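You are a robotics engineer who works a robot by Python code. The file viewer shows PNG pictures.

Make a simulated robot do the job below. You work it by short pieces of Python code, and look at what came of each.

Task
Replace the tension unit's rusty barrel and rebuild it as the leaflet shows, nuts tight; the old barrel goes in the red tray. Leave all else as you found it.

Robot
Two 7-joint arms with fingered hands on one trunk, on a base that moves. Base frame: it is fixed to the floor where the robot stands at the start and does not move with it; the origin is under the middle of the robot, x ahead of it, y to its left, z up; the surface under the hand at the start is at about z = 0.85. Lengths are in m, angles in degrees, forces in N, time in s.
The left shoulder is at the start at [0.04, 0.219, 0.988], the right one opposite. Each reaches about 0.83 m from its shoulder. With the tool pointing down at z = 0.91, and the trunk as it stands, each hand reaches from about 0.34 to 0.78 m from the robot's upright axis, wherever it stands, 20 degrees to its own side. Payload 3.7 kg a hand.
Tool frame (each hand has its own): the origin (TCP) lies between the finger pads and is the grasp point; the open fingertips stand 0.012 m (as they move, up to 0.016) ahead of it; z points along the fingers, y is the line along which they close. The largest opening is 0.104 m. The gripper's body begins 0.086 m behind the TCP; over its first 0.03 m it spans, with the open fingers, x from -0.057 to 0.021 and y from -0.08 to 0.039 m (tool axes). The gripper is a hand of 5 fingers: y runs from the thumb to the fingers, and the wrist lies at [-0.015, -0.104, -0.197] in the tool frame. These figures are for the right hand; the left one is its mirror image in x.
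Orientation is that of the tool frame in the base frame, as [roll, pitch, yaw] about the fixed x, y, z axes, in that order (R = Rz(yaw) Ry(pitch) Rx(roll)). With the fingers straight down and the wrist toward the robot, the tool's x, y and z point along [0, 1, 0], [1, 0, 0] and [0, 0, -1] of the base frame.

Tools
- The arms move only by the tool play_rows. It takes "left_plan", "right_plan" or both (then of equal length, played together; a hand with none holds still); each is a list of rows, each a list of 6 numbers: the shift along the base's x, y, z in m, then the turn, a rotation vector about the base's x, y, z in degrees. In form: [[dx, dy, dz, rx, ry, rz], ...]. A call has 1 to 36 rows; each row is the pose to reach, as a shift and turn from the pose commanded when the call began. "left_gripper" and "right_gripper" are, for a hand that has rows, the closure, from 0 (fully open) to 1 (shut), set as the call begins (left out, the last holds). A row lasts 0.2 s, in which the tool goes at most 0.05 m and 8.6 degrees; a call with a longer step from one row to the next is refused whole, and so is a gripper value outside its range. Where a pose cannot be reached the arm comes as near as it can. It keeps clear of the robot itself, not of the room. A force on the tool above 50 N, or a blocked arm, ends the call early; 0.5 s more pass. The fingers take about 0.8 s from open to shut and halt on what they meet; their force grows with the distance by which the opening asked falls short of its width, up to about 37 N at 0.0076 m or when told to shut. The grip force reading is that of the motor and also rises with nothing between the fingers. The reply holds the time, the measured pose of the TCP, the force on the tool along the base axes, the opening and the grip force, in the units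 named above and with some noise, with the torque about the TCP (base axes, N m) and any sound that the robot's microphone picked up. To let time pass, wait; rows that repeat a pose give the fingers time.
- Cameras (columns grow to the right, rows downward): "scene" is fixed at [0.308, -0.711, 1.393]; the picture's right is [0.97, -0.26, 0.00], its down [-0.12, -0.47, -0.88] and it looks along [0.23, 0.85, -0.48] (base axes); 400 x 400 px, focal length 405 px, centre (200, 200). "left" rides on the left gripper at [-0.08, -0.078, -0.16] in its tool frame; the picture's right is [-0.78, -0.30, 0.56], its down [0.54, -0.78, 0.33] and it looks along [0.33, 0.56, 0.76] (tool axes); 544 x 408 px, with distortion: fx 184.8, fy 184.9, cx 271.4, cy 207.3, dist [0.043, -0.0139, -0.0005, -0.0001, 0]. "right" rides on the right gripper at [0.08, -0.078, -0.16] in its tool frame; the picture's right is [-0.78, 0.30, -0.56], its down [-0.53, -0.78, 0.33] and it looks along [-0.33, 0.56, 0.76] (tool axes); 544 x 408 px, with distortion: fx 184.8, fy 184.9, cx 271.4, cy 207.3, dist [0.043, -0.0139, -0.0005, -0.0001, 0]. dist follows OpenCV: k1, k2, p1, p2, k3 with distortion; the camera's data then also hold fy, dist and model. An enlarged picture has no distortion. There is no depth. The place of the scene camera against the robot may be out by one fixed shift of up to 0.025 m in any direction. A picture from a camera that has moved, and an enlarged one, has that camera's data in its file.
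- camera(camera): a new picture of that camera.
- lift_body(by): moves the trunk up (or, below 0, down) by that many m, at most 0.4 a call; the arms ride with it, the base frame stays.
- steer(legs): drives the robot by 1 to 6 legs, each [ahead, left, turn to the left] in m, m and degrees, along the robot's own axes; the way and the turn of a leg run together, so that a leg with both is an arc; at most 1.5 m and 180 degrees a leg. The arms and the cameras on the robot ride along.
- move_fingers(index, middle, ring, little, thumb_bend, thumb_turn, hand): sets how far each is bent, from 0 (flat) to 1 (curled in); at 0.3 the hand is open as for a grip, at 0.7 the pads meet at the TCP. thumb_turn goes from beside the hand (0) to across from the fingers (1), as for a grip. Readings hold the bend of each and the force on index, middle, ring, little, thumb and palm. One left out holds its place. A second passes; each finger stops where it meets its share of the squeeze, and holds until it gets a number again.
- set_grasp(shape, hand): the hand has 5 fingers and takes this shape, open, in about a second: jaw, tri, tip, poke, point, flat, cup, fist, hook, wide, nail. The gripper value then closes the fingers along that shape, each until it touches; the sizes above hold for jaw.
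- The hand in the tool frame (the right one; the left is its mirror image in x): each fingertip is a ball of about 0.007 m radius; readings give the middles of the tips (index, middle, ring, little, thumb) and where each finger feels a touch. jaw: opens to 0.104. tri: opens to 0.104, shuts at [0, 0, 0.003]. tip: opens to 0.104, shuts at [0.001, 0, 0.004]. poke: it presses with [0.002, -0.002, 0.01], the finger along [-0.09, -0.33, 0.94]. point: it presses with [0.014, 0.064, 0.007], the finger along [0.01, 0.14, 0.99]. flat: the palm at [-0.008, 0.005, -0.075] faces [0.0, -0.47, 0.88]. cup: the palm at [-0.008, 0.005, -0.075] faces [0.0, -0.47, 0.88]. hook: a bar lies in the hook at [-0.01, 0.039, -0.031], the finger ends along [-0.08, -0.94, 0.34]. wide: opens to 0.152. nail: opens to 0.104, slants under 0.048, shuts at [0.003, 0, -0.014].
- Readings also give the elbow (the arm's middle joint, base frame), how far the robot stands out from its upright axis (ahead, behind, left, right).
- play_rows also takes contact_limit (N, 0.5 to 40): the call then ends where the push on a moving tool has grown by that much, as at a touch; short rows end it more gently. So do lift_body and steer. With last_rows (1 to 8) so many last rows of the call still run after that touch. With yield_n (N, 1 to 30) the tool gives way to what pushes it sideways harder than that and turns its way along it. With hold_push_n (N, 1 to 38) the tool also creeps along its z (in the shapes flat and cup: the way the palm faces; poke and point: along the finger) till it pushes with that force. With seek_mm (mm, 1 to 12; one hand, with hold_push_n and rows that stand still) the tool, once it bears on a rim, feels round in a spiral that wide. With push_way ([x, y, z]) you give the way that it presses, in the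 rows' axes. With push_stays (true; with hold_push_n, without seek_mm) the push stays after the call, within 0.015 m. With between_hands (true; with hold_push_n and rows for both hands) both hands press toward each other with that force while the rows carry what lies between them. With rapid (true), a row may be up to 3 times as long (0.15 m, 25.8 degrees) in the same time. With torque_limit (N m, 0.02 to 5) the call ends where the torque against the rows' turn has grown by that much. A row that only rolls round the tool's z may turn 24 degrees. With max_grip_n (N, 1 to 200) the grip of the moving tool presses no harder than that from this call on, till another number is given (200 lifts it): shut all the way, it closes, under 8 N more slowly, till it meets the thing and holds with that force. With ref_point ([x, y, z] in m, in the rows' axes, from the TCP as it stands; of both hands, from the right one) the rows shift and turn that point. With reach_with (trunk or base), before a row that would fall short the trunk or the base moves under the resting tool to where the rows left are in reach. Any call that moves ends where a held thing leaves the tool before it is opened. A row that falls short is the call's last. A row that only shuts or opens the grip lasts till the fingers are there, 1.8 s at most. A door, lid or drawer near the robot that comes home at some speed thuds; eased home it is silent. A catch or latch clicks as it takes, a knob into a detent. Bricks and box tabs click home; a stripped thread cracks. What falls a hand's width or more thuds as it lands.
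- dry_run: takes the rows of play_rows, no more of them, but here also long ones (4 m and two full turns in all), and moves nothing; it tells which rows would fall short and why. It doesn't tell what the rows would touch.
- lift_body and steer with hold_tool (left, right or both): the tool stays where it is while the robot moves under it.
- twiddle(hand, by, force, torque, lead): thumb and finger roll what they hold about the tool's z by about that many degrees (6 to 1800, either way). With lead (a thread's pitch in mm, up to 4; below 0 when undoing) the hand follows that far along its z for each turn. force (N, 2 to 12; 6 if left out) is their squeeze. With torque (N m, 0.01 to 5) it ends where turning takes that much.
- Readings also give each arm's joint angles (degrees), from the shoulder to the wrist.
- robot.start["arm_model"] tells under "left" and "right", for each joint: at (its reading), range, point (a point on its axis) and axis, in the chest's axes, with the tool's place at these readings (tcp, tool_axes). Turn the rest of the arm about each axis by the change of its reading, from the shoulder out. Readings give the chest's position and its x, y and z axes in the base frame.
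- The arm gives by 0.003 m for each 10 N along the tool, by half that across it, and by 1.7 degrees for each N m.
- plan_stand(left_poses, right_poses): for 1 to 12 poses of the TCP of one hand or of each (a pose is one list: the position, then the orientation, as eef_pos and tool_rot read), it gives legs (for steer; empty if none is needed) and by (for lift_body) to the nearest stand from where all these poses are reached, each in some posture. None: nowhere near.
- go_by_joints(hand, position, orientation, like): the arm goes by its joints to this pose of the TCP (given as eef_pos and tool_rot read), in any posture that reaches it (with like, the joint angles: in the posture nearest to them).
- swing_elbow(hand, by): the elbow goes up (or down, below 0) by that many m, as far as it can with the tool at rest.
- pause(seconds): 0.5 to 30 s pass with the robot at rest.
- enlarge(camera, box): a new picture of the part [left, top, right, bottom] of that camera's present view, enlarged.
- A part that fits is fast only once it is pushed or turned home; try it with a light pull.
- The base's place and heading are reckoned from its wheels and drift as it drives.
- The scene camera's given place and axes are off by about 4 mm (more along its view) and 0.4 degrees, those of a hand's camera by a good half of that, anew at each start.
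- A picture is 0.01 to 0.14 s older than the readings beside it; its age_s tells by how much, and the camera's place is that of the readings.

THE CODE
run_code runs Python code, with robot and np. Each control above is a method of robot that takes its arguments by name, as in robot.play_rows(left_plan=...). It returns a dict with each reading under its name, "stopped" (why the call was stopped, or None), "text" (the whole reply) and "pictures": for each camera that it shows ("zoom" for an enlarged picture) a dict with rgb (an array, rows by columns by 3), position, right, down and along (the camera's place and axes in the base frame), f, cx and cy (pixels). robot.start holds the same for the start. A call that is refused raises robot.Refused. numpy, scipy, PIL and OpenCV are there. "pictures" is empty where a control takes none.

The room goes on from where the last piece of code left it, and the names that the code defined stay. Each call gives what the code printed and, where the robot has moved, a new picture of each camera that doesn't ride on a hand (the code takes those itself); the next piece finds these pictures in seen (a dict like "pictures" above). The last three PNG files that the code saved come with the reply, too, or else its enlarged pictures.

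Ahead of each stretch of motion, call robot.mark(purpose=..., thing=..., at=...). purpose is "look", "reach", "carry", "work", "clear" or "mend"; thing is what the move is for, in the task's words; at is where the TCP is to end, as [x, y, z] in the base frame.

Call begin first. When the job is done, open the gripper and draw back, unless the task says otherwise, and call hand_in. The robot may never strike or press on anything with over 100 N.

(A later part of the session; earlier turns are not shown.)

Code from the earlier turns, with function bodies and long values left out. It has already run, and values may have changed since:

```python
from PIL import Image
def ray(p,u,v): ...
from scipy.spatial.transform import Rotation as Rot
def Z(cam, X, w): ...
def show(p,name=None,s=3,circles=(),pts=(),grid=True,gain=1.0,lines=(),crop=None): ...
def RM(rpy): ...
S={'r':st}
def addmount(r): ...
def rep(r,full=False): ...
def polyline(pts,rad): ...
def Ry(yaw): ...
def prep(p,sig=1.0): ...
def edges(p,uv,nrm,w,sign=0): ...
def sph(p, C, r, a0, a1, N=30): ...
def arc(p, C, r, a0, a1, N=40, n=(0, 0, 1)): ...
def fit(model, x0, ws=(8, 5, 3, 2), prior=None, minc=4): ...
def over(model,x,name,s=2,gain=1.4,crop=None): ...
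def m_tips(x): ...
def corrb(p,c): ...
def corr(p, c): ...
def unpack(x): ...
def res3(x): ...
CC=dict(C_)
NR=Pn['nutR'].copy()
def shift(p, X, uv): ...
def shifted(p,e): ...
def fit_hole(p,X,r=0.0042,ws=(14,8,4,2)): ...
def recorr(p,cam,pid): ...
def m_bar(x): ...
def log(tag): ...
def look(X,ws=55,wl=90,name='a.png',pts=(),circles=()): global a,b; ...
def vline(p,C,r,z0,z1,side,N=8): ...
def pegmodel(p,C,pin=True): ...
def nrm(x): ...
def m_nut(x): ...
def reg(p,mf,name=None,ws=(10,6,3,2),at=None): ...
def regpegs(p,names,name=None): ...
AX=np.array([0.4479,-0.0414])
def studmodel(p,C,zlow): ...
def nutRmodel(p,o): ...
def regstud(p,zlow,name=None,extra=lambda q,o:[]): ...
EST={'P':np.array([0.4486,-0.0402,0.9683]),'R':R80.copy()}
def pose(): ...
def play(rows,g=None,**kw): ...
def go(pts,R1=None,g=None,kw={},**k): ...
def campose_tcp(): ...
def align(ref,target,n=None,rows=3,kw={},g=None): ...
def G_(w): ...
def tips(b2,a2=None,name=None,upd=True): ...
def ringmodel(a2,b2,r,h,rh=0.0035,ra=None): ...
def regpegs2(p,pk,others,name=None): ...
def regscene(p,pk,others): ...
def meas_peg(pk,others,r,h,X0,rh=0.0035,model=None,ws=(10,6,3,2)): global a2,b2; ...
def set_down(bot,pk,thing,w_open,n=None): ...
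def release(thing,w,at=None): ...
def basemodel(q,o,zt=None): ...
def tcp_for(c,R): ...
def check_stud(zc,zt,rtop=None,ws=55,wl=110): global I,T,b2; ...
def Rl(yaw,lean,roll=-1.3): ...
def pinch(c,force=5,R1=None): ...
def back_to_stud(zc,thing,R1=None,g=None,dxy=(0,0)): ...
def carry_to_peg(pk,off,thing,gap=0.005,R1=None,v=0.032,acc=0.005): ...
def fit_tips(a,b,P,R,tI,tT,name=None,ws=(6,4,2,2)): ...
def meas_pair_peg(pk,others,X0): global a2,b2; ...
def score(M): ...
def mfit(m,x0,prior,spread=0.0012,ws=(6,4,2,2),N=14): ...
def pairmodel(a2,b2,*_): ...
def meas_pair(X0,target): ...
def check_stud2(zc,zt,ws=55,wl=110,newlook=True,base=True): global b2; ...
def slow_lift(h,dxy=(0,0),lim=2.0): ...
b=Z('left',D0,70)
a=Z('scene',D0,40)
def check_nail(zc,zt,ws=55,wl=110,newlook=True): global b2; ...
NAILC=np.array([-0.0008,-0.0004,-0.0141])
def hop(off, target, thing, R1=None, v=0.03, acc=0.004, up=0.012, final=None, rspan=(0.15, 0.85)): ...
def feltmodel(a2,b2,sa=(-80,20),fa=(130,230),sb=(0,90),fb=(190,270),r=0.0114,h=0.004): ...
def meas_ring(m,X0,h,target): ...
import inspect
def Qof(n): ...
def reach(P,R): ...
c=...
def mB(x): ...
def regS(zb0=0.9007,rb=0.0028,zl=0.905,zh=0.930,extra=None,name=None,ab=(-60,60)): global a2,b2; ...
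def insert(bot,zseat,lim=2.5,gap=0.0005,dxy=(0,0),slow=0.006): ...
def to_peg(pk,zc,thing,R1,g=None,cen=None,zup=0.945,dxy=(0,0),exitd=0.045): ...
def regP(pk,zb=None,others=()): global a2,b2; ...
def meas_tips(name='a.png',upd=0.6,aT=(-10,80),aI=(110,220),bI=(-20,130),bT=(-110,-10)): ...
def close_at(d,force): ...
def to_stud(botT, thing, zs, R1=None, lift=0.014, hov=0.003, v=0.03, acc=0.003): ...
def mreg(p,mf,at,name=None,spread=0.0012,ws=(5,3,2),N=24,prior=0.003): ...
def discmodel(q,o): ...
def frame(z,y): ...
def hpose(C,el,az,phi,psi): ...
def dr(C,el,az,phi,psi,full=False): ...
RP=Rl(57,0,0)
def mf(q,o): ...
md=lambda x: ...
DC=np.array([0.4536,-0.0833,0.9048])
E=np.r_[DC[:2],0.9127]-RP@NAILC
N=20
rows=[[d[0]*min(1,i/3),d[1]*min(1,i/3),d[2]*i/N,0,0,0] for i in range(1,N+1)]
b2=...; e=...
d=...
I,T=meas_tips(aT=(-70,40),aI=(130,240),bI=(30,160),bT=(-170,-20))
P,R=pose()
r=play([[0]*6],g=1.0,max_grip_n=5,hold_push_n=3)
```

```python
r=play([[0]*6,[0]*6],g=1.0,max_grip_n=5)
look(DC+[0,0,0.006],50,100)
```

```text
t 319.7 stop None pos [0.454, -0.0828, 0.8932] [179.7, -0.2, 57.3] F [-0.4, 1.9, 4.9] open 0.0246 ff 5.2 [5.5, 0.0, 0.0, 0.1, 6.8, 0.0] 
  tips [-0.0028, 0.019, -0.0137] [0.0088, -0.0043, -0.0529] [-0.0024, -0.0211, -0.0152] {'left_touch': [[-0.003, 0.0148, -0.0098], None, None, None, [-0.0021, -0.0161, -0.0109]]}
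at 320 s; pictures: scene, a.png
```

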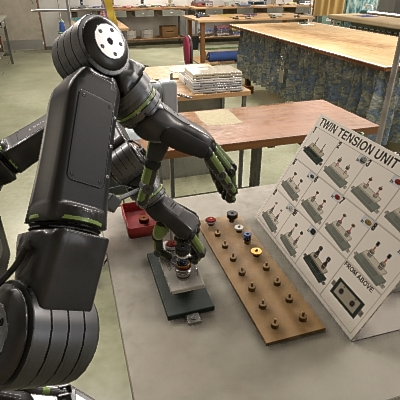

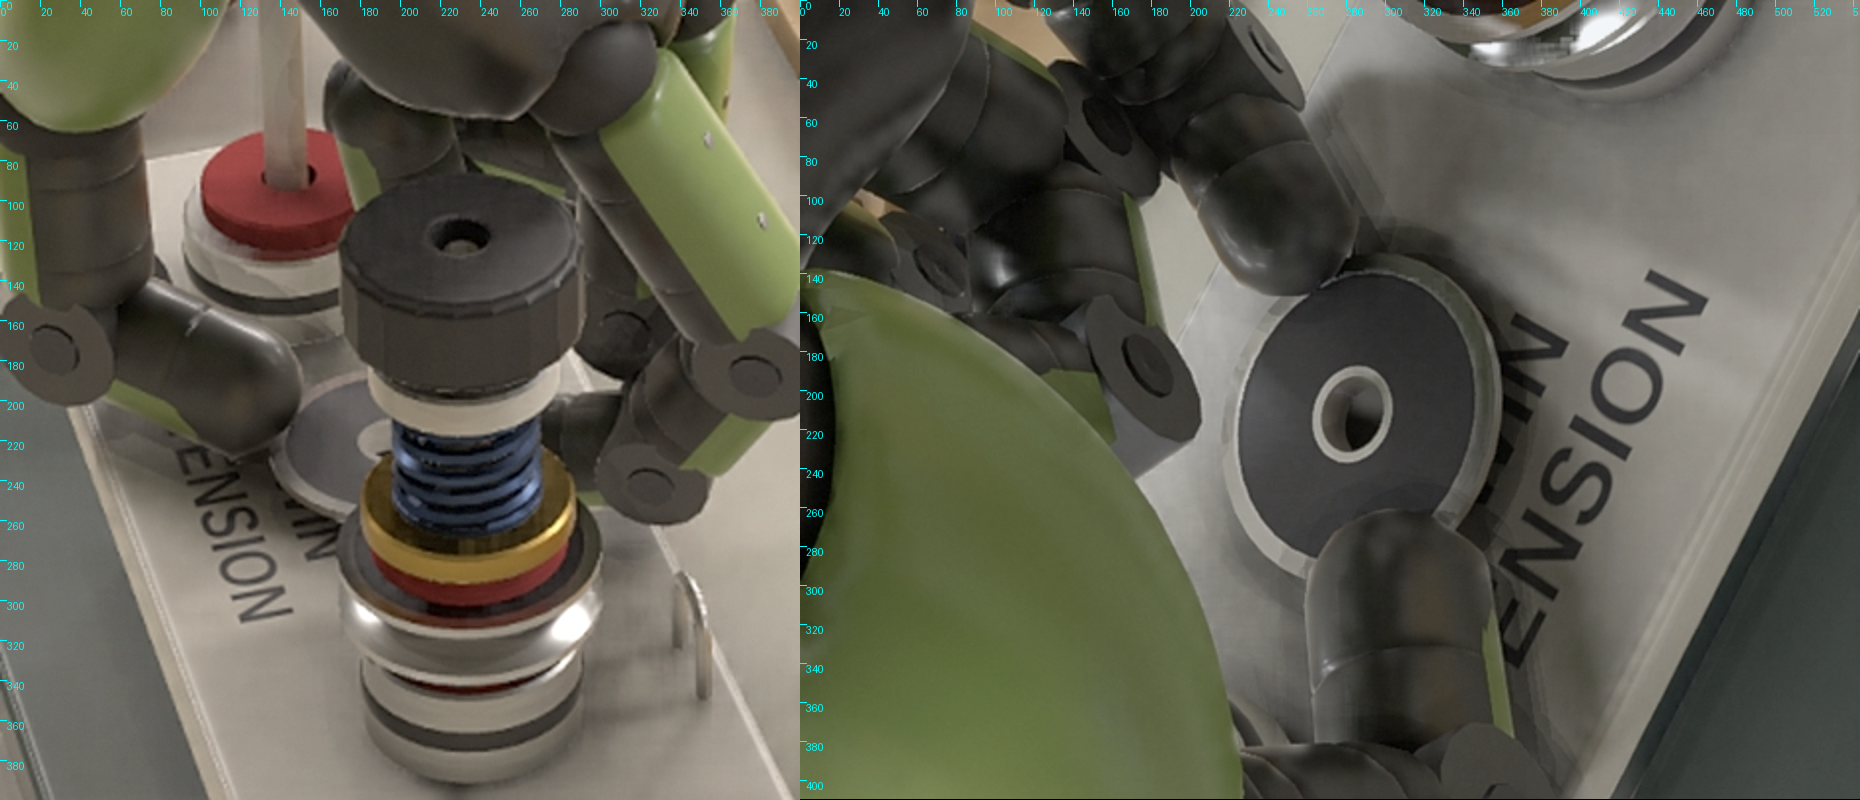

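```python
robot.mark(purpose='carry',thing='lower disc',at=[0.43,0.135,1.0])
r=play([[0,0,z,0,0,0] for z in (0.002,0.006,0.011,0.015)])
look(DC+[0,0,0.018],50,100)
```

```text
t 321.0 stop None pos [0.4546, -0.082, 0.906] [179.8, -0.3, 57.3] F [-0.2, -0.4, -0.1] open 0.0233 ff 4.4 [4.3, 0.0, 0.0, 0.0, 4.9, 0.0] 
  tips [-0.0038, 0.0177, -0.014] [0.0092, -0.0032, -0.0571] [-0.0031, -0.0202, -0.0148] {'left_touch': [[-0.0006, 0.0144, -0.0097], None, None, None, [-0.0024, -0.0146, -0.0081]]}
at 321 s; pictures: scene, a.png
```

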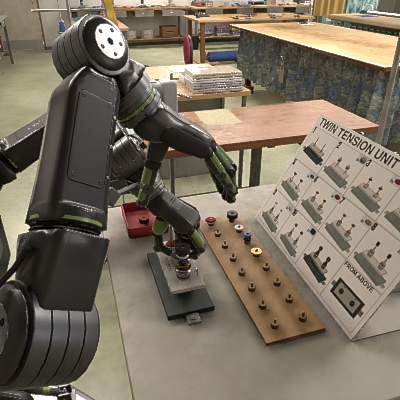

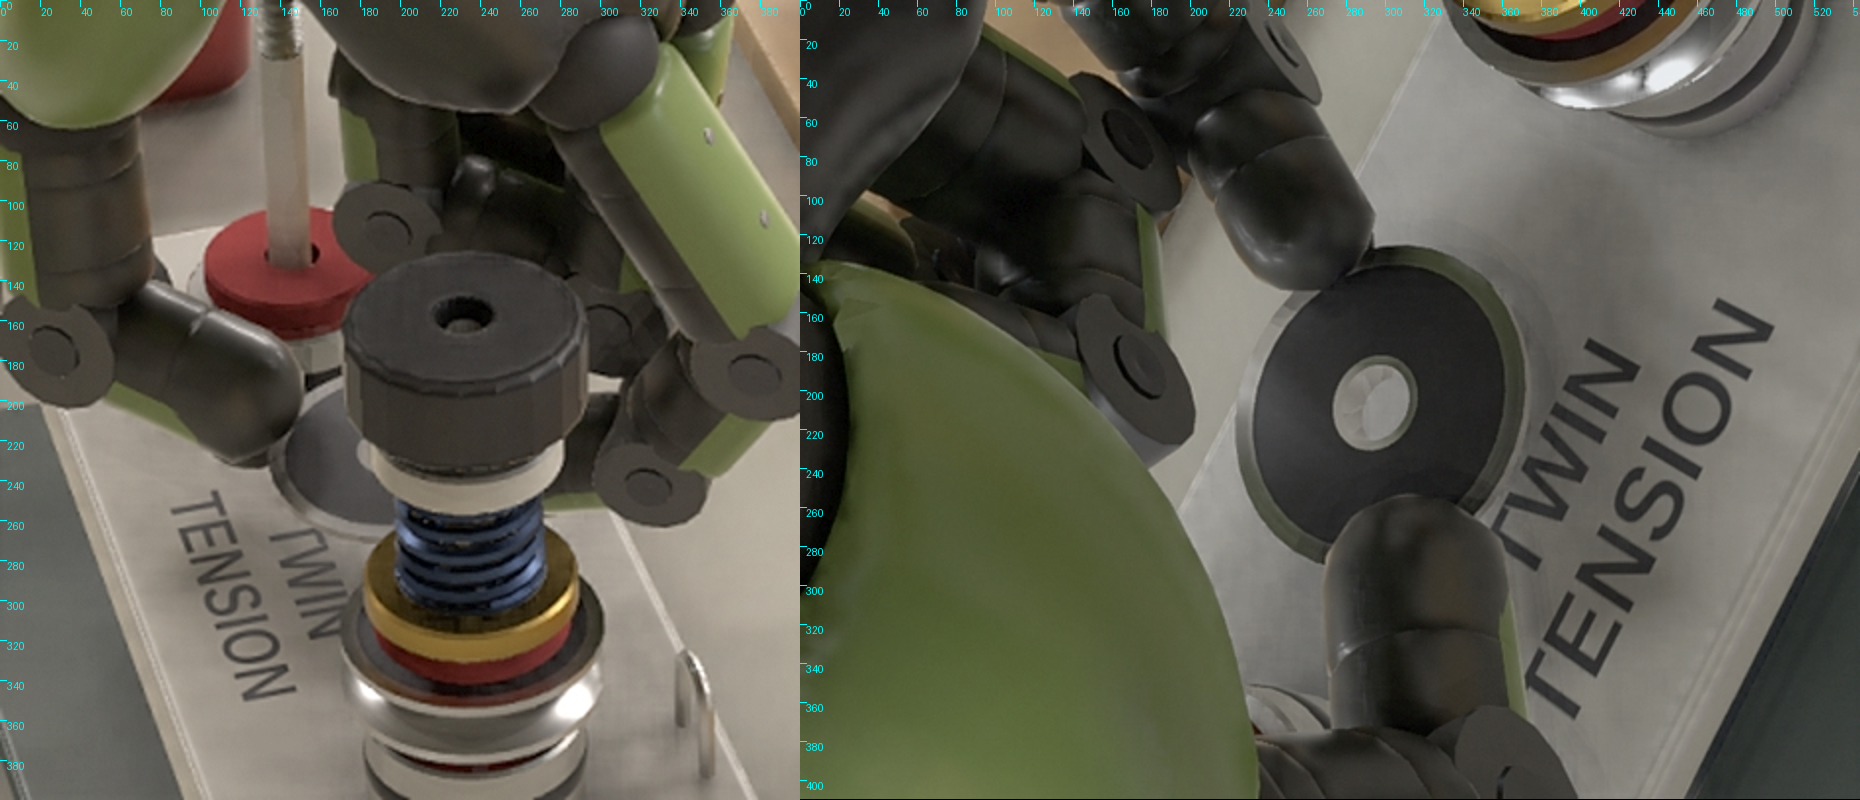

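```python
CAMT=np.array([-0.082,-0.0779,-0.1591])
def tool_of(p):
    # tool pose implied by the (corrected) left picture
    Rt=RM(S['r']['left_tool_rot']); return np.array(p['position'])-Rt@CAMT,Rt
def dmodel(p,extra=None,arcs=((150,290),(20,110))):
    def m(x):
        n=nrm(x[3:5]); C=x[:3]
        out=[(p,arc(p,C,0.0137,a0,a1,n=n),0) for a0,a1 in arcs]+[(p,arc(p,C,0.0045,0,360,n=n),0)]
        return out+(extra(C,n) if extra else [])
    return m
Pt,Rt=tool_of(b)
m=dmodel(b,lambda C,n:[(a2_,arc(a2_,C,0.0137,230,340,n=n),0)]); a2_=shifted(a,np.array([0.0001,-0.0001,-0.0002]))
b=shifted(b,np.array([-0.0012,-0.0006,-0.001])); Pt,Rt=tool_of(b)
m=dmodel(b,lambda C,n:[(a2_,arc(a2_,C,0.0137,230,340,n=n),0)])
best=None
for t in (0,-0.003,-0.005):
    x0=np.r_[Pt+Rt@[-0.002,0,-0.009],t*Rt[:2,0]]
    x=mfit(m,x0,[.01]*3+[.01]*2,N=8); sc=score(m(x))
    if best is None or sc>best[0]: best=(sc,x)
x=best[1]; over(m,x,'b.png',1.8); print('C',x[:3],'n',nrm(x[3:5]),'tool',Rt.T@(x[:3]-Pt),Rt.T@nrm(x[3:5]),Pt)
```

```text
scores [np.float64(5.72), np.float64(5.69), np.float64(5.67), np.float64(5.67), np.float64(5.66)]
scores [np.float64(5.67), np.float64(5.67), np.float64(5.66), np.float64(5.66), np.float64(5.66)]
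scores [np.float64(5.72), np.float64(5.71), np.float64(5.65), np.float64(5.59), np.float64(4.81)]
C [ 0.4523 -0.0852  0.9161] n [-0.0087 -0.071   0.9974] tool [-0.0021 -0.0004 -0.0096] [-0.0593  0.0345 -0.9976] [ 0.4538 -0.0837  0.9065]
at 321 s; pictures: b.png
```

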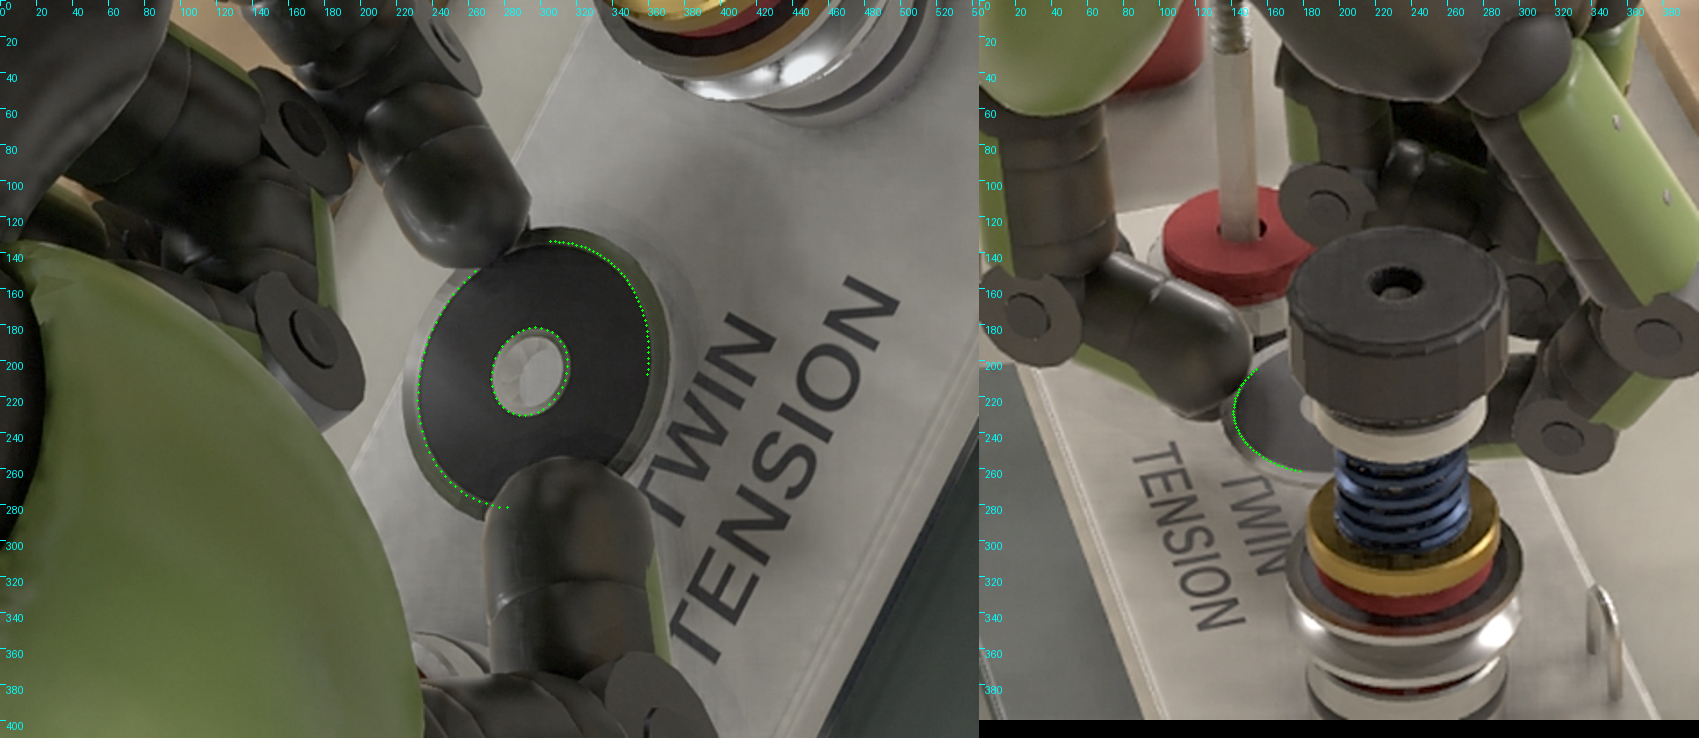

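```python
EST['P']=np.array([0.4540,-0.0832,0.9064]); EST['R']=RP.copy()
zs=np.cumsum([0.004,0.007]+[0.008]*9+[0.005,0.002])
r=play([[0,0,z,0,0,0] for z in zs])
r=rep(robot.set_grasp(shape='nail',hand='right'))
P,R=pose()
look(P+[0,0,0.01],50,100)
Pt,Rt=tool_of(b); a2_=shifted(a,np.array([0.0001,-0.0001,-0.0002]))
m=dmodel(b)
x=mfit(m,np.r_[Pt+Rt@[-0.002,0,-0.0096],0,-0.001],[.002]*3+[.01]*2,N=8); over(m,x,'b.png',1.8); print('C',x[:3],'n',nrm(x[3:5]),'tool',Rt.T@(x[:3]-Pt),Rt.T@nrm(x[3:5]),Pt)
print(r['right_eef_pos'],r['right_tool_rot'],r['right_fingertips'],r['right_joint angles'])
```

```text
t 323.8 stop None pos [0.455, -0.0829, 0.9965] [179.8, -0.3, 57.3] F [-0.4, 0.4, -0.1] open 0.0234 ff 5.5 [4.4, 0.0, 0.0, 0.0, 4.9, 0.1] 
  tips [-0.0038, 0.0177, -0.014] [0.0092, -0.0032, -0.0571] [-0.0016, -0.0196, -0.015] {'left_touch': [[0.0, 0.0144, -0.0088], None, None, None, [-0.0031, -0.0147, -0.0087]]}
t 324.7 stop None pos [0.4549, -0.0829, 0.9963] [179.8, -0.3, 57.3] F [-1.9, 0.1, 0.0] open 0.0234 ff 5.0 [4.3, 0.0, 0.0, 0.0, 5.0, 0.0] 
  tips [-0.0038, 0.0177, -0.014] [0.0092, -0.0032, -0.0571] [-0.0016, -0.0196, -0.015] {'left_touch': [[0.0003, 0.0142, -0.0091], None, None, None, [-0.0033, -0.0147, -0.0091]]}
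scores [np.float64(6.02), np.float64(6.02), np.float64(5.15), np.float64(5.13), np.float64(4.58)]
C [ 0.455  -0.0843  1.004 ] n [-0.0629 -0.094   0.9936] tool [-0.0008  0.0008 -0.0065] [-0.1079  0.0013 -0.9942] [ 0.4548 -0.0832  0.9975]
[0.4368, -0.2274, 1.126] [-179.8, -0.1, 90.0] [[0.0001, 0.0586, 0.003], [-0.0088, -0.0031, -0.045], [-0.0248, -0.007, -0.053], [-0.0365, -0.0084, -0.0571], [0.0005, -0.0587, 0.0028]] [117.9, 43.1, -58.7, 93.7, -95.6, 115.3, -132.4]
at 325 s; pictures: scene, a.png, b.png
```

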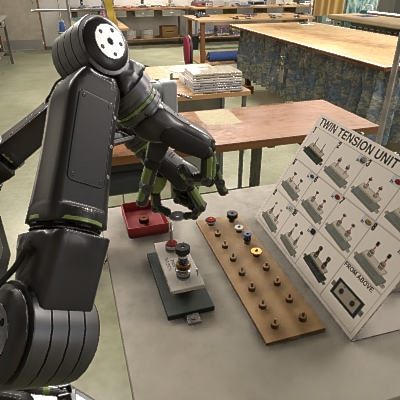

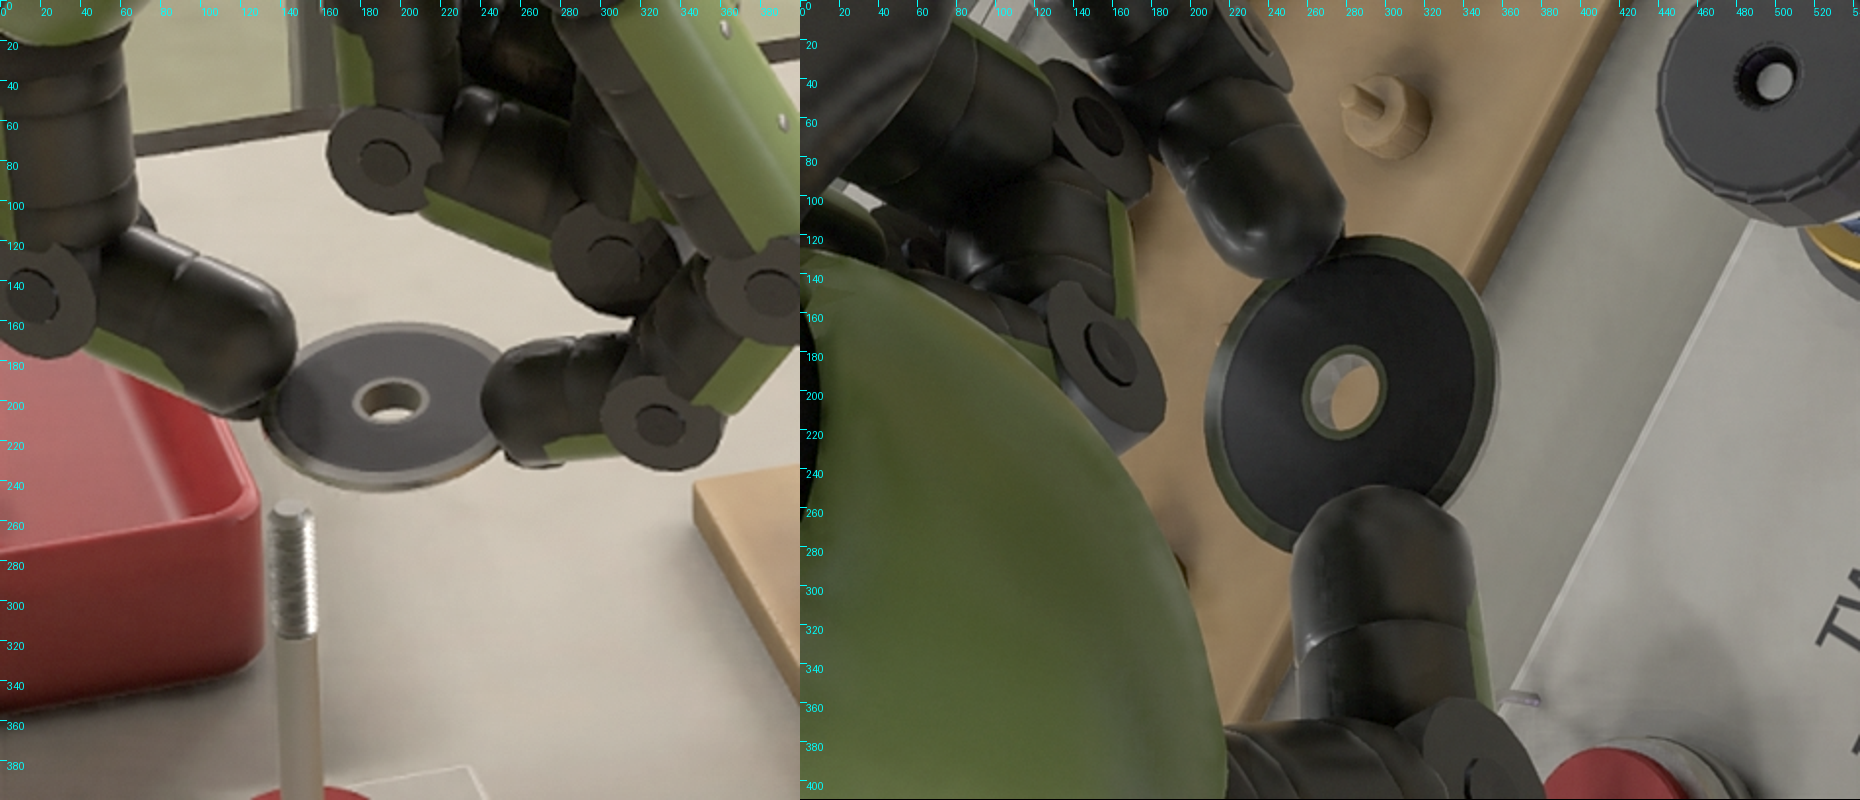

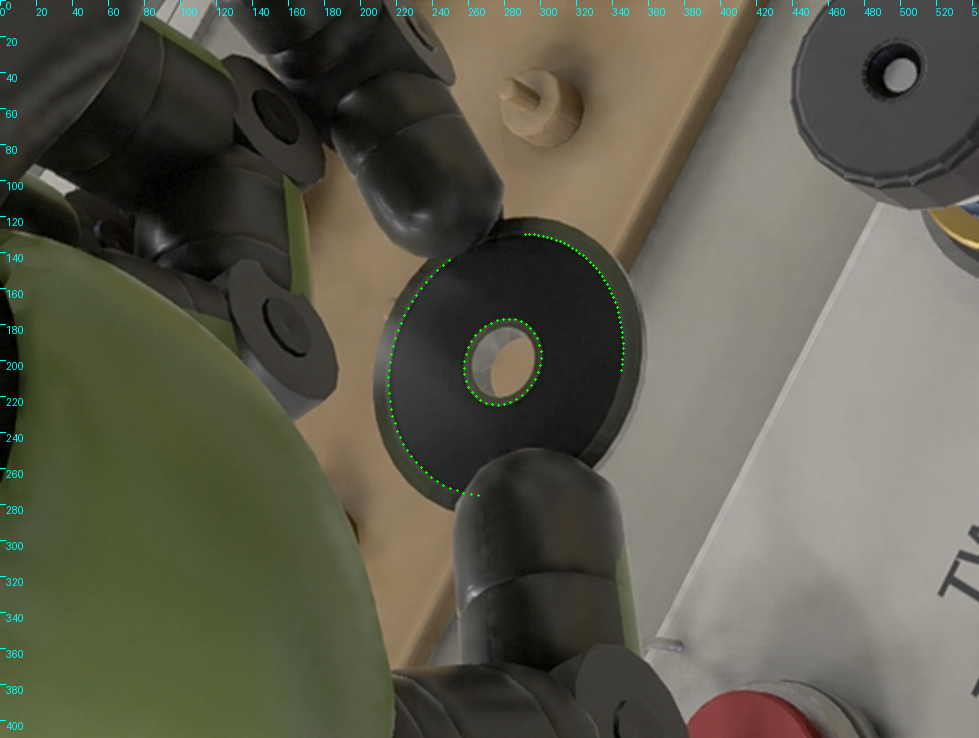

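```python
b2,e=mreg(b,nutRmodel,NR,None); print(e)
a2=a2_
Pt,Rt=tool_of(b2)
def m(x):
    n=nrm(x[3:5]); C=x[:3]; r_=0.0137+x[5]
    return [(b2,arc(b2,C,r_,a0,a1,n=n),0) for a0,a1 in ((150,290),(20,110))]+[(b2,arc(b2,C,0.0045,0,360,n=n),0),(a2,arc(a2,C,0.0045,0,360,n=n),0),(a2,arc(a2,C,r_,-80,55,n=n),0),(a2,arc(a2,C,r_,120,230,n=n),0)]
x=mfit(m,np.r_[Pt+Rt@[-0.002,0,-0.009],0,-0.001,0],[.01]*3+[.01]*2+[.001],N=10); over(m,x,'b.png',1.8)
print('C',x[:3],'r',0.0137+x[5],'n',nrm(x[3:5]),'tool',Rt.T@(x[:3]-Pt),Rt.T@nrm(x[3:5]),Pt,EST['P'])
DT,DN=Rt.T@(x[:3]-Pt),Rt.T@nrm(x[3:5])
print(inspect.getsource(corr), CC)
pr=robot.camera(camera='right')['pictures']['right']; Image.fromarray(pr['rgb']).resize((1088,816),Image.LANCZOS).save('c.png'); print({k:v for k,v in pr.items() if k!='rgb'})
```

```text
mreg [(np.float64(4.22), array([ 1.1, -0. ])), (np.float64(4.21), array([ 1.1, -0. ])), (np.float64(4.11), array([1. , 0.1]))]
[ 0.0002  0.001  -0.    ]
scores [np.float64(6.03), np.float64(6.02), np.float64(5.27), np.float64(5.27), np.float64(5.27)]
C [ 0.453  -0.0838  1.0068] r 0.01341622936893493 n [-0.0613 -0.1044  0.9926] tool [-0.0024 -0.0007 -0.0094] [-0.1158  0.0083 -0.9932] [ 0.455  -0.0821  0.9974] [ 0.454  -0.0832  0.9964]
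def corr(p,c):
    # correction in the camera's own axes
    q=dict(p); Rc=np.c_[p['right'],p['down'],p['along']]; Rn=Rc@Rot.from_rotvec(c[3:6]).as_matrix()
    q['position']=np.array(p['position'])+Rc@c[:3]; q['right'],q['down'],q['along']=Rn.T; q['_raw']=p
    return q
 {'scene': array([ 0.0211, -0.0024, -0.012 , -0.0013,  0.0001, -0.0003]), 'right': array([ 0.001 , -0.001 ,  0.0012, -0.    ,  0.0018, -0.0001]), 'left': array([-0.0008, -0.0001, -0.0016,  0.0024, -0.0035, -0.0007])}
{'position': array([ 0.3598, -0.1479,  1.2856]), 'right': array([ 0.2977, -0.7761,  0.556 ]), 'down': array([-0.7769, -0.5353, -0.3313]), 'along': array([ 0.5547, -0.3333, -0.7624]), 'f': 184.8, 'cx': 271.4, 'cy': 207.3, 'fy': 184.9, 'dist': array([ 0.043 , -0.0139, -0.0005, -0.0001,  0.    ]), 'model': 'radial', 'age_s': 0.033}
at 325 s; pictures: b.png, c.png
```

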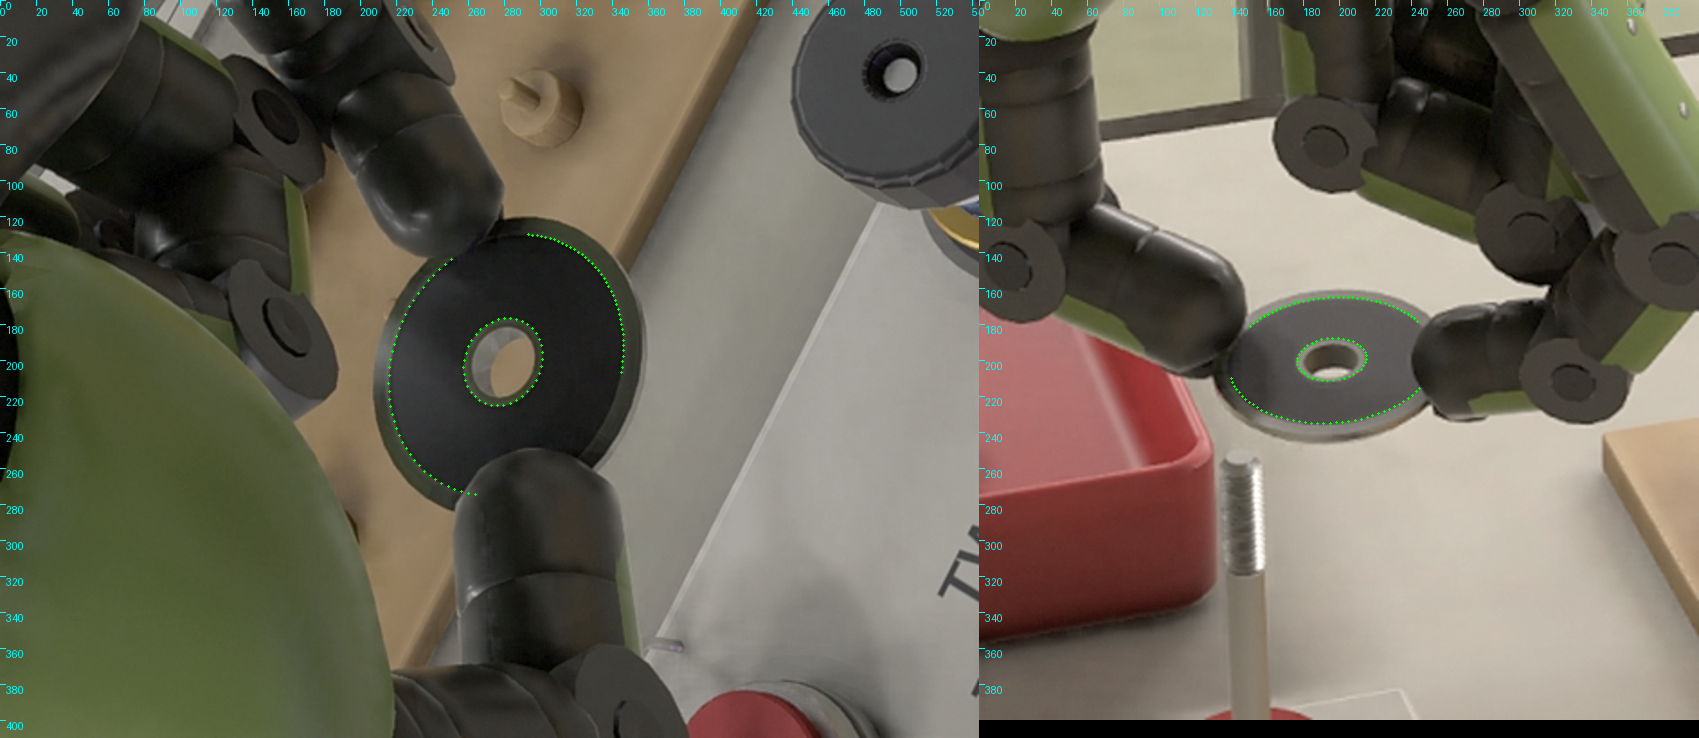

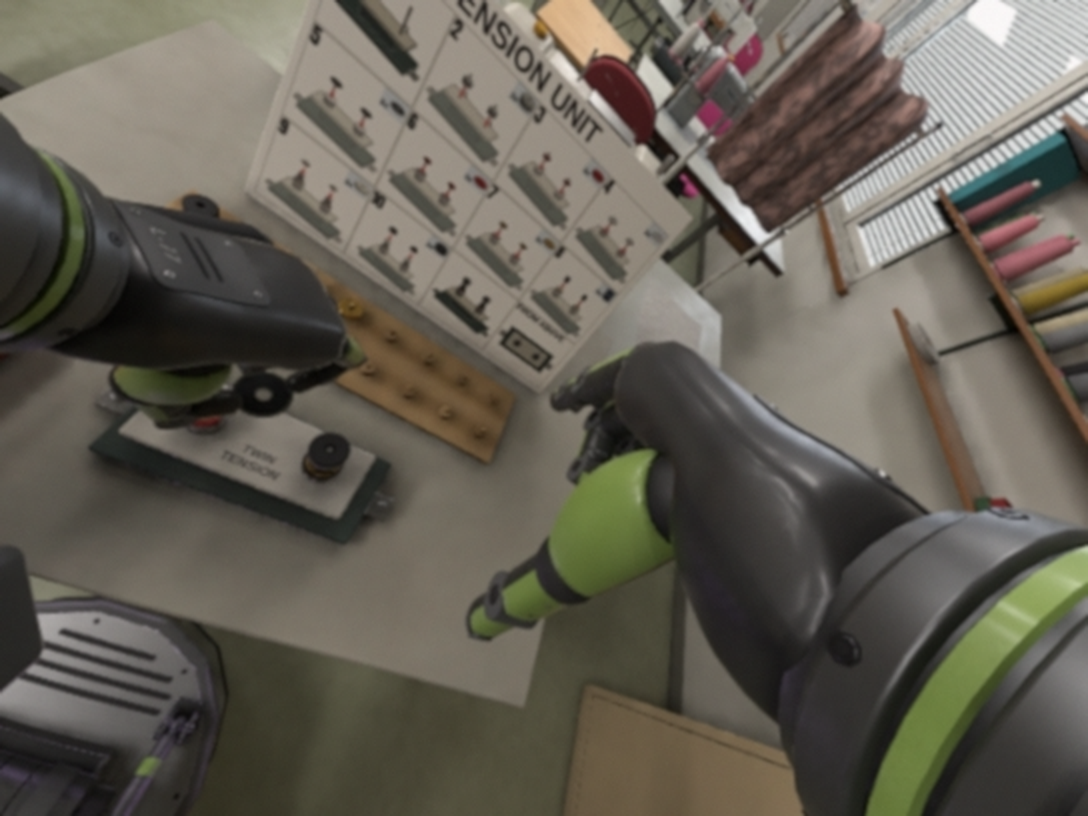

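```python
EST['P']=np.array([0.4543,-0.0828,0.9968])
ESTR={'P':np.array([0.4370,-0.2270,1.1257]),'R':RM([180,0,90])}
def play2(Lr=None,Rr=None,gl=None,gr=None,**kw):
    a_=dict(kw)
    if Lr is not None: a_['left_plan']=[list(map(float,q)) for q in Lr]
    if Rr is not None: a_['right_plan']=[list(map(float,q)) for q in Rr]
    if gl is not None: a_['left_gripper']=float(gl)
    if gr is not None: a_['right_gripper']=float(gr)
    r=robot.play_rows(**a_); S['r']=r; ref=np.array(kw.get('ref_point',[0,0,0]))
    for rows,E_,h in ((Lr,EST,'left'),(Rr,ESTR,'right')):
        if rows is not None:
            l=np.array(rows[-1],float); dR=Rot.from_rotvec(np.radians(l[3:])).as_matrix()
            E_['P']=E_['P']+ref+l[:3]-dR@ref; E_['R']=dR@E_['R']
            if r['stopped']: E_['P']=np.array(r[h+'_eef_pos']); E_['R']=RM(r[h+'_tool_rot'])
    print('t',r['time'],'stop',r['stopped'],{k:v for k,v in r.items() if 'sound' in k})
    for h in('left','right'): print(' ',h,r[h+'_eef_pos'],r[h+'_tool_rot'],'F',r[h+'_force'],'open',r[h+'_opening'],'ff',r[h+'_finger forces'][0],r[h+'_finger forces'][4],'tips',r[h+'_fingertips'][0],r[h+'_fingertips'][4],[t for t in r.get(h+'_touch',[]) if t])
    return r
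def planN(P,R,pts,R1,n,rad,rspan,tspan=(0,1)):
    L=polyline([P]+list(pts),rad); s=np.r_[0,np.cumsum(np.linalg.norm(np.diff(L,axis=0),axis=1))]; D=s[-1]
    rv=np.degrees(Rot.from_matrix(R1@R.T).as_rotvec()); t=np.arange(1,n+1)/n; sm=lambda u,sp:(lambda k:3*k**2-2*k**3)(np.clip((u-sp[0])/(sp[1]-sp[0]),0,1))
    X=np.c_[[np.interp(sm(t,tspan)*D,s,L[:,k]) for k in range(3)]].T-P
    return [np.r_[X[i],sm(t,rspan)[i]*rv] for i in range(n)]
CH=np.array([0.425,0.145,1.0])
_,RLh,_,_,d=hpose(CH,0,0,-5,80); PLh=CH-RLh@DT
NAILR=np.array([0.0025,-0.001,-0.0143])
def right_target(C,nw,yL,lean=10,depth=0.004):
    y=np.cross(nw,yL); y*=-np.sign(y[2]); y=Rot.from_rotvec(np.radians(5)*nw*np.sign(nw[1])*-1).as_matrix()@y
    R0=frame(nw,y); R1=R0@Rot.from_euler('y',lean,degrees=True).as_matrix()
    return C-nw*depth-R1@NAILR,R1
nw=RLh@DN; PRh,RRh=right_target(CH,nw,RLh[:,1]); print(nw,'\n',RRh,PRh,'yL',RLh[:,1])
Pre=PRh-nw*0.03
n_=32
Lr=planN(EST['P'],EST['R'],[[0.452,-0.07,1.02],[0.435,0.08,1.02],PLh],RLh,n_,[(0.02,0.04),(0.04,0.04)],(0.15,0.8),(0,0.75))
Rr=planN(ESTR['P'],ESTR['R'],[[0.43,0.0,1.10],Pre+[0,-0.03,0.005],Pre],RRh,n_,[(0.12,0.06),(0.06,0.02)],(0.0,0.8),(0.12,1))
st=lambda rows:(np.linalg.norm(np.diff(np.r_[[np.zeros(6)],rows],axis=0)[:,:3],axis=1).max(),np.linalg.norm(np.diff(np.r_[[np.zeros(6)],rows],axis=0)[:,3:],axis=1).max())
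print(st(Lr),st(Rr))
print(robot.dry_run(left_plan=[list(map(float,q)) for q in Lr],right_plan=[list(map(float,q)) for q in Rr])['text'])
# clearance of rough hand models
HP=np.array([[0,0.022,-0.014],[-0.003,0.042,-0.016],[-0.005,0.058,-0.038],[-0.01,0.03,-0.08],[0,-0.022,-0.014],[0,-0.047,-0.025],[0,-0.045,-0.06],[0,-0.04,-0.085],[0.008,0.03,-0.03],[0.008,0,-0.035],[0.025,0.025,-0.036],[0.047,0.02,-0.045],[0.047,0,-0.09],[0.045,-0.04,-0.12],[0.0,-0.03,-0.13],[0.015,-0.104,-0.197],[-0.08,-0.078,-0.16]])
HR=np.array([0.008]*3+[0.014,0.009,0.009,0.012,0.02]+[0.009]*4+[0.014,0.02,0.03,0.045,0.03])
def body(P,R,hand): return P+(HP*([1,1,1] if hand=='left' else [-1,1,1]))@R.T
def clear_env(B):
    out=[]
    for c,r_,zt in ((AX,0.003,0.967),(NR[:2],0.0155,0.9695)):
        dd=np.hypot(np.maximum(np.linalg.norm(B[:,:2]-c,axis=1)-r_,0),np.maximum(B[:,2]-zt,0))-HR; out.append(dd.min())
    return out+[(B[:,2]-HR).min()]
for i in range(0,n_,2):
    BL=body(EST['P']+Lr[i][:3],Rot.from_rotvec(np.radians(Lr[i][3:])).as_matrix()@EST['R'],'left'); BR=body(ESTR['P']+Rr[i][:3],Rot.from_rotvec(np.radians(Rr[i][3:])).as_matrix()@ESTR['R'],'right')
    print(i,np.round(clear_env(BL),3),np.round(clear_env(BR),3),round((np.linalg.norm(BL[:,None]-BR[None],axis=2)-HR[:,None]-HR[None]).min(),3))
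```

```text
[-0.0018  0.9932  0.1161] 
 [[ 0.9703  0.1731  0.1692]
 [-0.1905  0.1146  0.975 ]
 [ 0.1493 -0.9782  0.1442]] [0.4252 0.1556 1.0002] yL [0.9962 0.     0.0872]
(np.float64(0.014482261753553279), np.float64(6.721558704805981)) (np.float64(0.020629706960146287), np.float64(7.346175347125295))
every row is in reach
left fingertips at the last pose, as now bent (base frame): [[0.444, 0.15, 1.002], [0.424, 0.193, 0.989], [0.424, 0.2, 0.973], [0.423, 0.206, 0.961], [0.407, 0.15, 0.998]]
right fingertips at the last pose, as now bent (base frame): [[0.435, 0.136, 0.942], [0.407, 0.084, 0.994], [0.39, 0.079, 0.994], [0.378, 0.077, 0.994], [0.414, 0.122, 1.057]]
0 [0.044 0.043 1.003] [0.244 0.18  1.131] 0.076
2 [0.049 0.051 1.01 ] [0.244 0.18  1.131] 0.08
4 [0.055 0.064 1.02 ] [0.243 0.178 1.129] 0.094
6 [0.059 0.079 1.024] [0.235 0.171 1.123] 0.122
8 [0.063 0.099 1.024] [0.218 0.158 1.114] 0.143
10 [0.074 0.125 1.022] [0.194 0.139 1.103] 0.167
12 [0.094 0.155 1.02 ] [0.164 0.121 1.09 ] 0.174
14 [0.118 0.185 1.013] [0.131 0.106 1.075] 0.169
16 [0.14  0.212 0.994] [0.101 0.088 1.055] 0.159
18 [0.159 0.234 0.974] [0.068 0.086 1.034] 0.142
20 [0.173 0.25  0.955] [0.047 0.081 1.009] 0.119
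22 [0.181 0.258 0.937] [0.035 0.079 0.981] 0.095
24 [0.183 0.26  0.929] [0.031 0.071 0.956] 0.073
26 [0.183 0.26  0.929] [0.04  0.077 0.938] 0.053
28 [0.183 0.26  0.929] [0.038 0.077 0.929] 0.039
30 [0.183 0.26  0.929] [0.041 0.081 0.928] 0.031
at 325 s; pictures: scene
```

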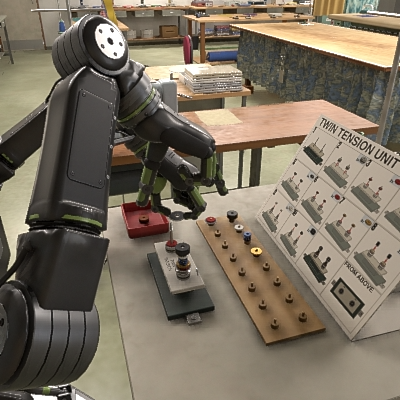

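```python
robot.mark(purpose='mend',thing='lower disc (turn it over, hand to hand)',at=list(map(float,PLh)))
r=play2(Lr,Rr,gr=G_(0.043))
print(r['left_joint angles'],r['right_joint angles'],r['left_elbow'],r['right_elbow'])
def look2(X,wl=110,wr=110,name='a.png'):
    global b,c
    b=Z('left',X,wl); c=Z('right',X,wr)
    ims=[Image.fromarray(show(q,None,1.7,gain=1.35)) for q in(b,c)]
    Sx=Image.new('RGB',(ims[0].width*2,ims[0].height)); Sx.paste(ims[0],(0,0)); Sx.paste(ims[1],(ims[0].width,0)); Sx.save(name)
look2(CH-nw*0.015,130,130)
```

```text
t 332.3 stop None {}
  left [0.4257, 0.1351, 0.9971] [94.9, 85.2, 5.3] F [-0.4, -0.2, -0.2] open 0.0233 ff 5.9 6.4 tips [-0.0018, 0.0184, -0.0146] [-0.0018, -0.0205, -0.0155] [[-0.0003, 0.0134, -0.0094], [-0.0025, -0.0155, -0.0083]]
  right [0.4248, 0.1263, 0.9986] [-81.7, -8.5, -11.2] F [-0.6, 0.4, 0.2] open 0.0434 ff 0.1 0.1 tips [0.0006, 0.0281, -0.014] [0.0006, -0.0284, -0.0151] []
[55.1, 79.9, -54.4, 128.4, 158.8, -6.5, 13.6] [114.1, 30.3, -100.4, 115.8, -89.4, 22.9, 11.9] [0.1045, 0.5301, 0.9548] [0.2997, -0.3609, 1.0992]
at 332 s; pictures: scene, a.png
```

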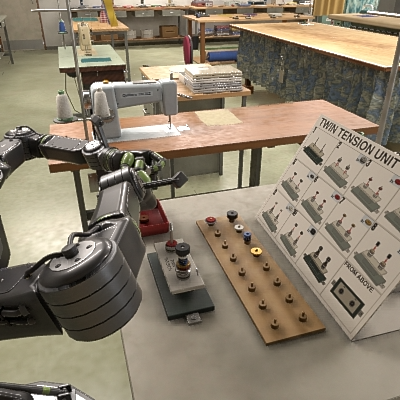

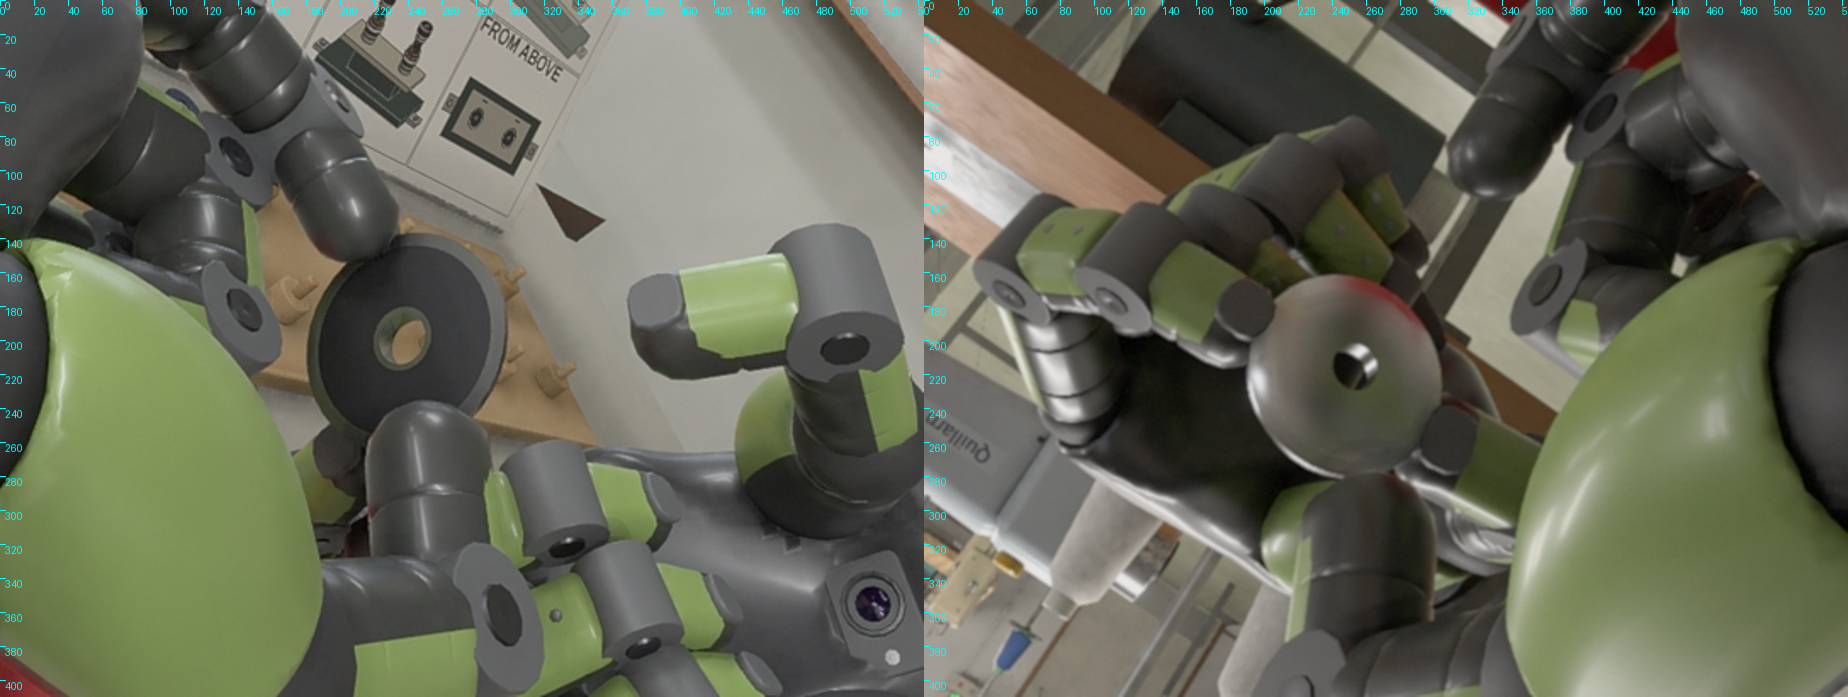

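```python
def meas_hand(Cg,ng,o0=np.zeros(3),thumb_arc=(60,200),name='b.png',useT=True,carcs=((-150,150),)):
    r=S['r']; Rr_=RM(r['right_tool_rot']); Pr_=np.array(c['position'])-Rr_@CAMR
    tI,tT=np.array(r['right_fingertips'][0]),np.array(r['right_fingertips'][4])
    def m(x):
        C=x[:3]; n=ng+x[3]*50*e1_+x[4]*50*e2_; n=n/np.linalg.norm(n); o=x[5:8]; dI,dT=x[8:11],x[11:14]
        I=Pr_+Rr_@(tI+dI); T=Pr_+Rr_@(tT+dT)
        out=[(b,arc(b,C,0.0134,a0,a1,n=n),0) for a0,a1 in ((150,290),(20,110))]+[(b,arc(b,C,0.0045,0,360,n=n),0)]
        out+=[(c,arc(c,C-o-n*0.0007,0.0154,a0,a1,n=-n,N=60),0) for a0,a1 in carcs]+[(c,arc(c,C-o-n*0.0041,0.0035,0,360,n=-n),0)]
        out+=[(c,sph(c,I,0.007,20,160),0),(c,sph(c,T,0.008,-160,-20),0)]
        if useT: out+=[(b,sph(b,T+o,0.008,*thumb_arc),0)]
        return out
    e1_=np.cross(ng,[0,0,1]); e1_/=np.linalg.norm(e1_); e2_=np.cross(ng,e1_)
    rng=np.random.default_rng(0); res=[]
    for i in range(14):
        x0=np.r_[Cg,0,0,o0,np.zeros(6)]
        if i: x0[:3]+=rng.normal(0,0.0004,3); x0[5:8]+=rng.normal(0,0.0015,3)
        x=fit(m,x0,ws=(7,5,3,2),prior=[.001]*3+[.002]*2+[.004]*3+[.0005]*6); res.append((score(m(x)),x))
    res.sort(key=lambda t:-t[0]); x=res[0][1]; print([round(t[0],2) for t in res[:6]]); over(m,x,name,1.7)
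    n=ng+x[3]*50*e1_+x[4]*50*e2_; n/=np.linalg.norm(n); I=Pr_+Rr_@(tI+x[8:11])+x[5:8]; T=Pr_+Rr_@(tT+x[11:14])+x[5:8]
    print('C',x[:3],'n',n,'o',x[5:8]*1000,'dI',x[8:11]*1000,'dT',x[11:14]*1000)
    print('disc in right tool',Rr_.T@(x[:3]-x[5:8]-Pr_),Rr_.T@n,' flat face beyond ball centres: I %.1f T %.1f'%((x[:3]-I)@n*1000,(x[:3]-T)@n*1000))
    return x[:3],n,I,T,x[5:8]
pc=Z('right',CH,130); Rr_=RM(S['r']['right_tool_rot']); raw=pc['_raw']
CAMR=np.array([0.08,-0.078,-0.16])+Rr_.T@(pc['position']-raw['position']); print(CAMR, Rr_.T@(raw['position']-np.array(S['r']['right_eef_pos'])))
Pt,Rt=tool_of(b)
C_,n_w,Ir,Tr,o_=meas_hand(Pt+Rt@DT,Rt@DN)
print('disc in left tool',Rt.T@(C_-Pt),Rt.T@n_w)
```

```text
[ 0.0794 -0.0763 -0.16  ] [ 0.081  -0.078  -0.1592]
[np.float64(5.59), np.float64(5.59), np.float64(5.59), np.float64(5.59), np.float64(5.59), np.float64(5.59)]
C [0.4236 0.1463 0.9978] n [-0.028   0.9918  0.1245] o [-3.6297  9.6769 -4.8496] dI [ 0.3149  0.73   -0.0416] dT [ 4.2406 -4.8196 -7.3999]
disc in right tool [ 0.     -0.0024  0.0103] [-0.1993 -0.0143  0.9798]  flat face beyond ball centres: I 24.4 T 32.6
disc in left tool [-0.0024 -0.001  -0.0099] [-0.1187 -0.0109 -0.9929]
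at 332 s; pictures: b.png
```

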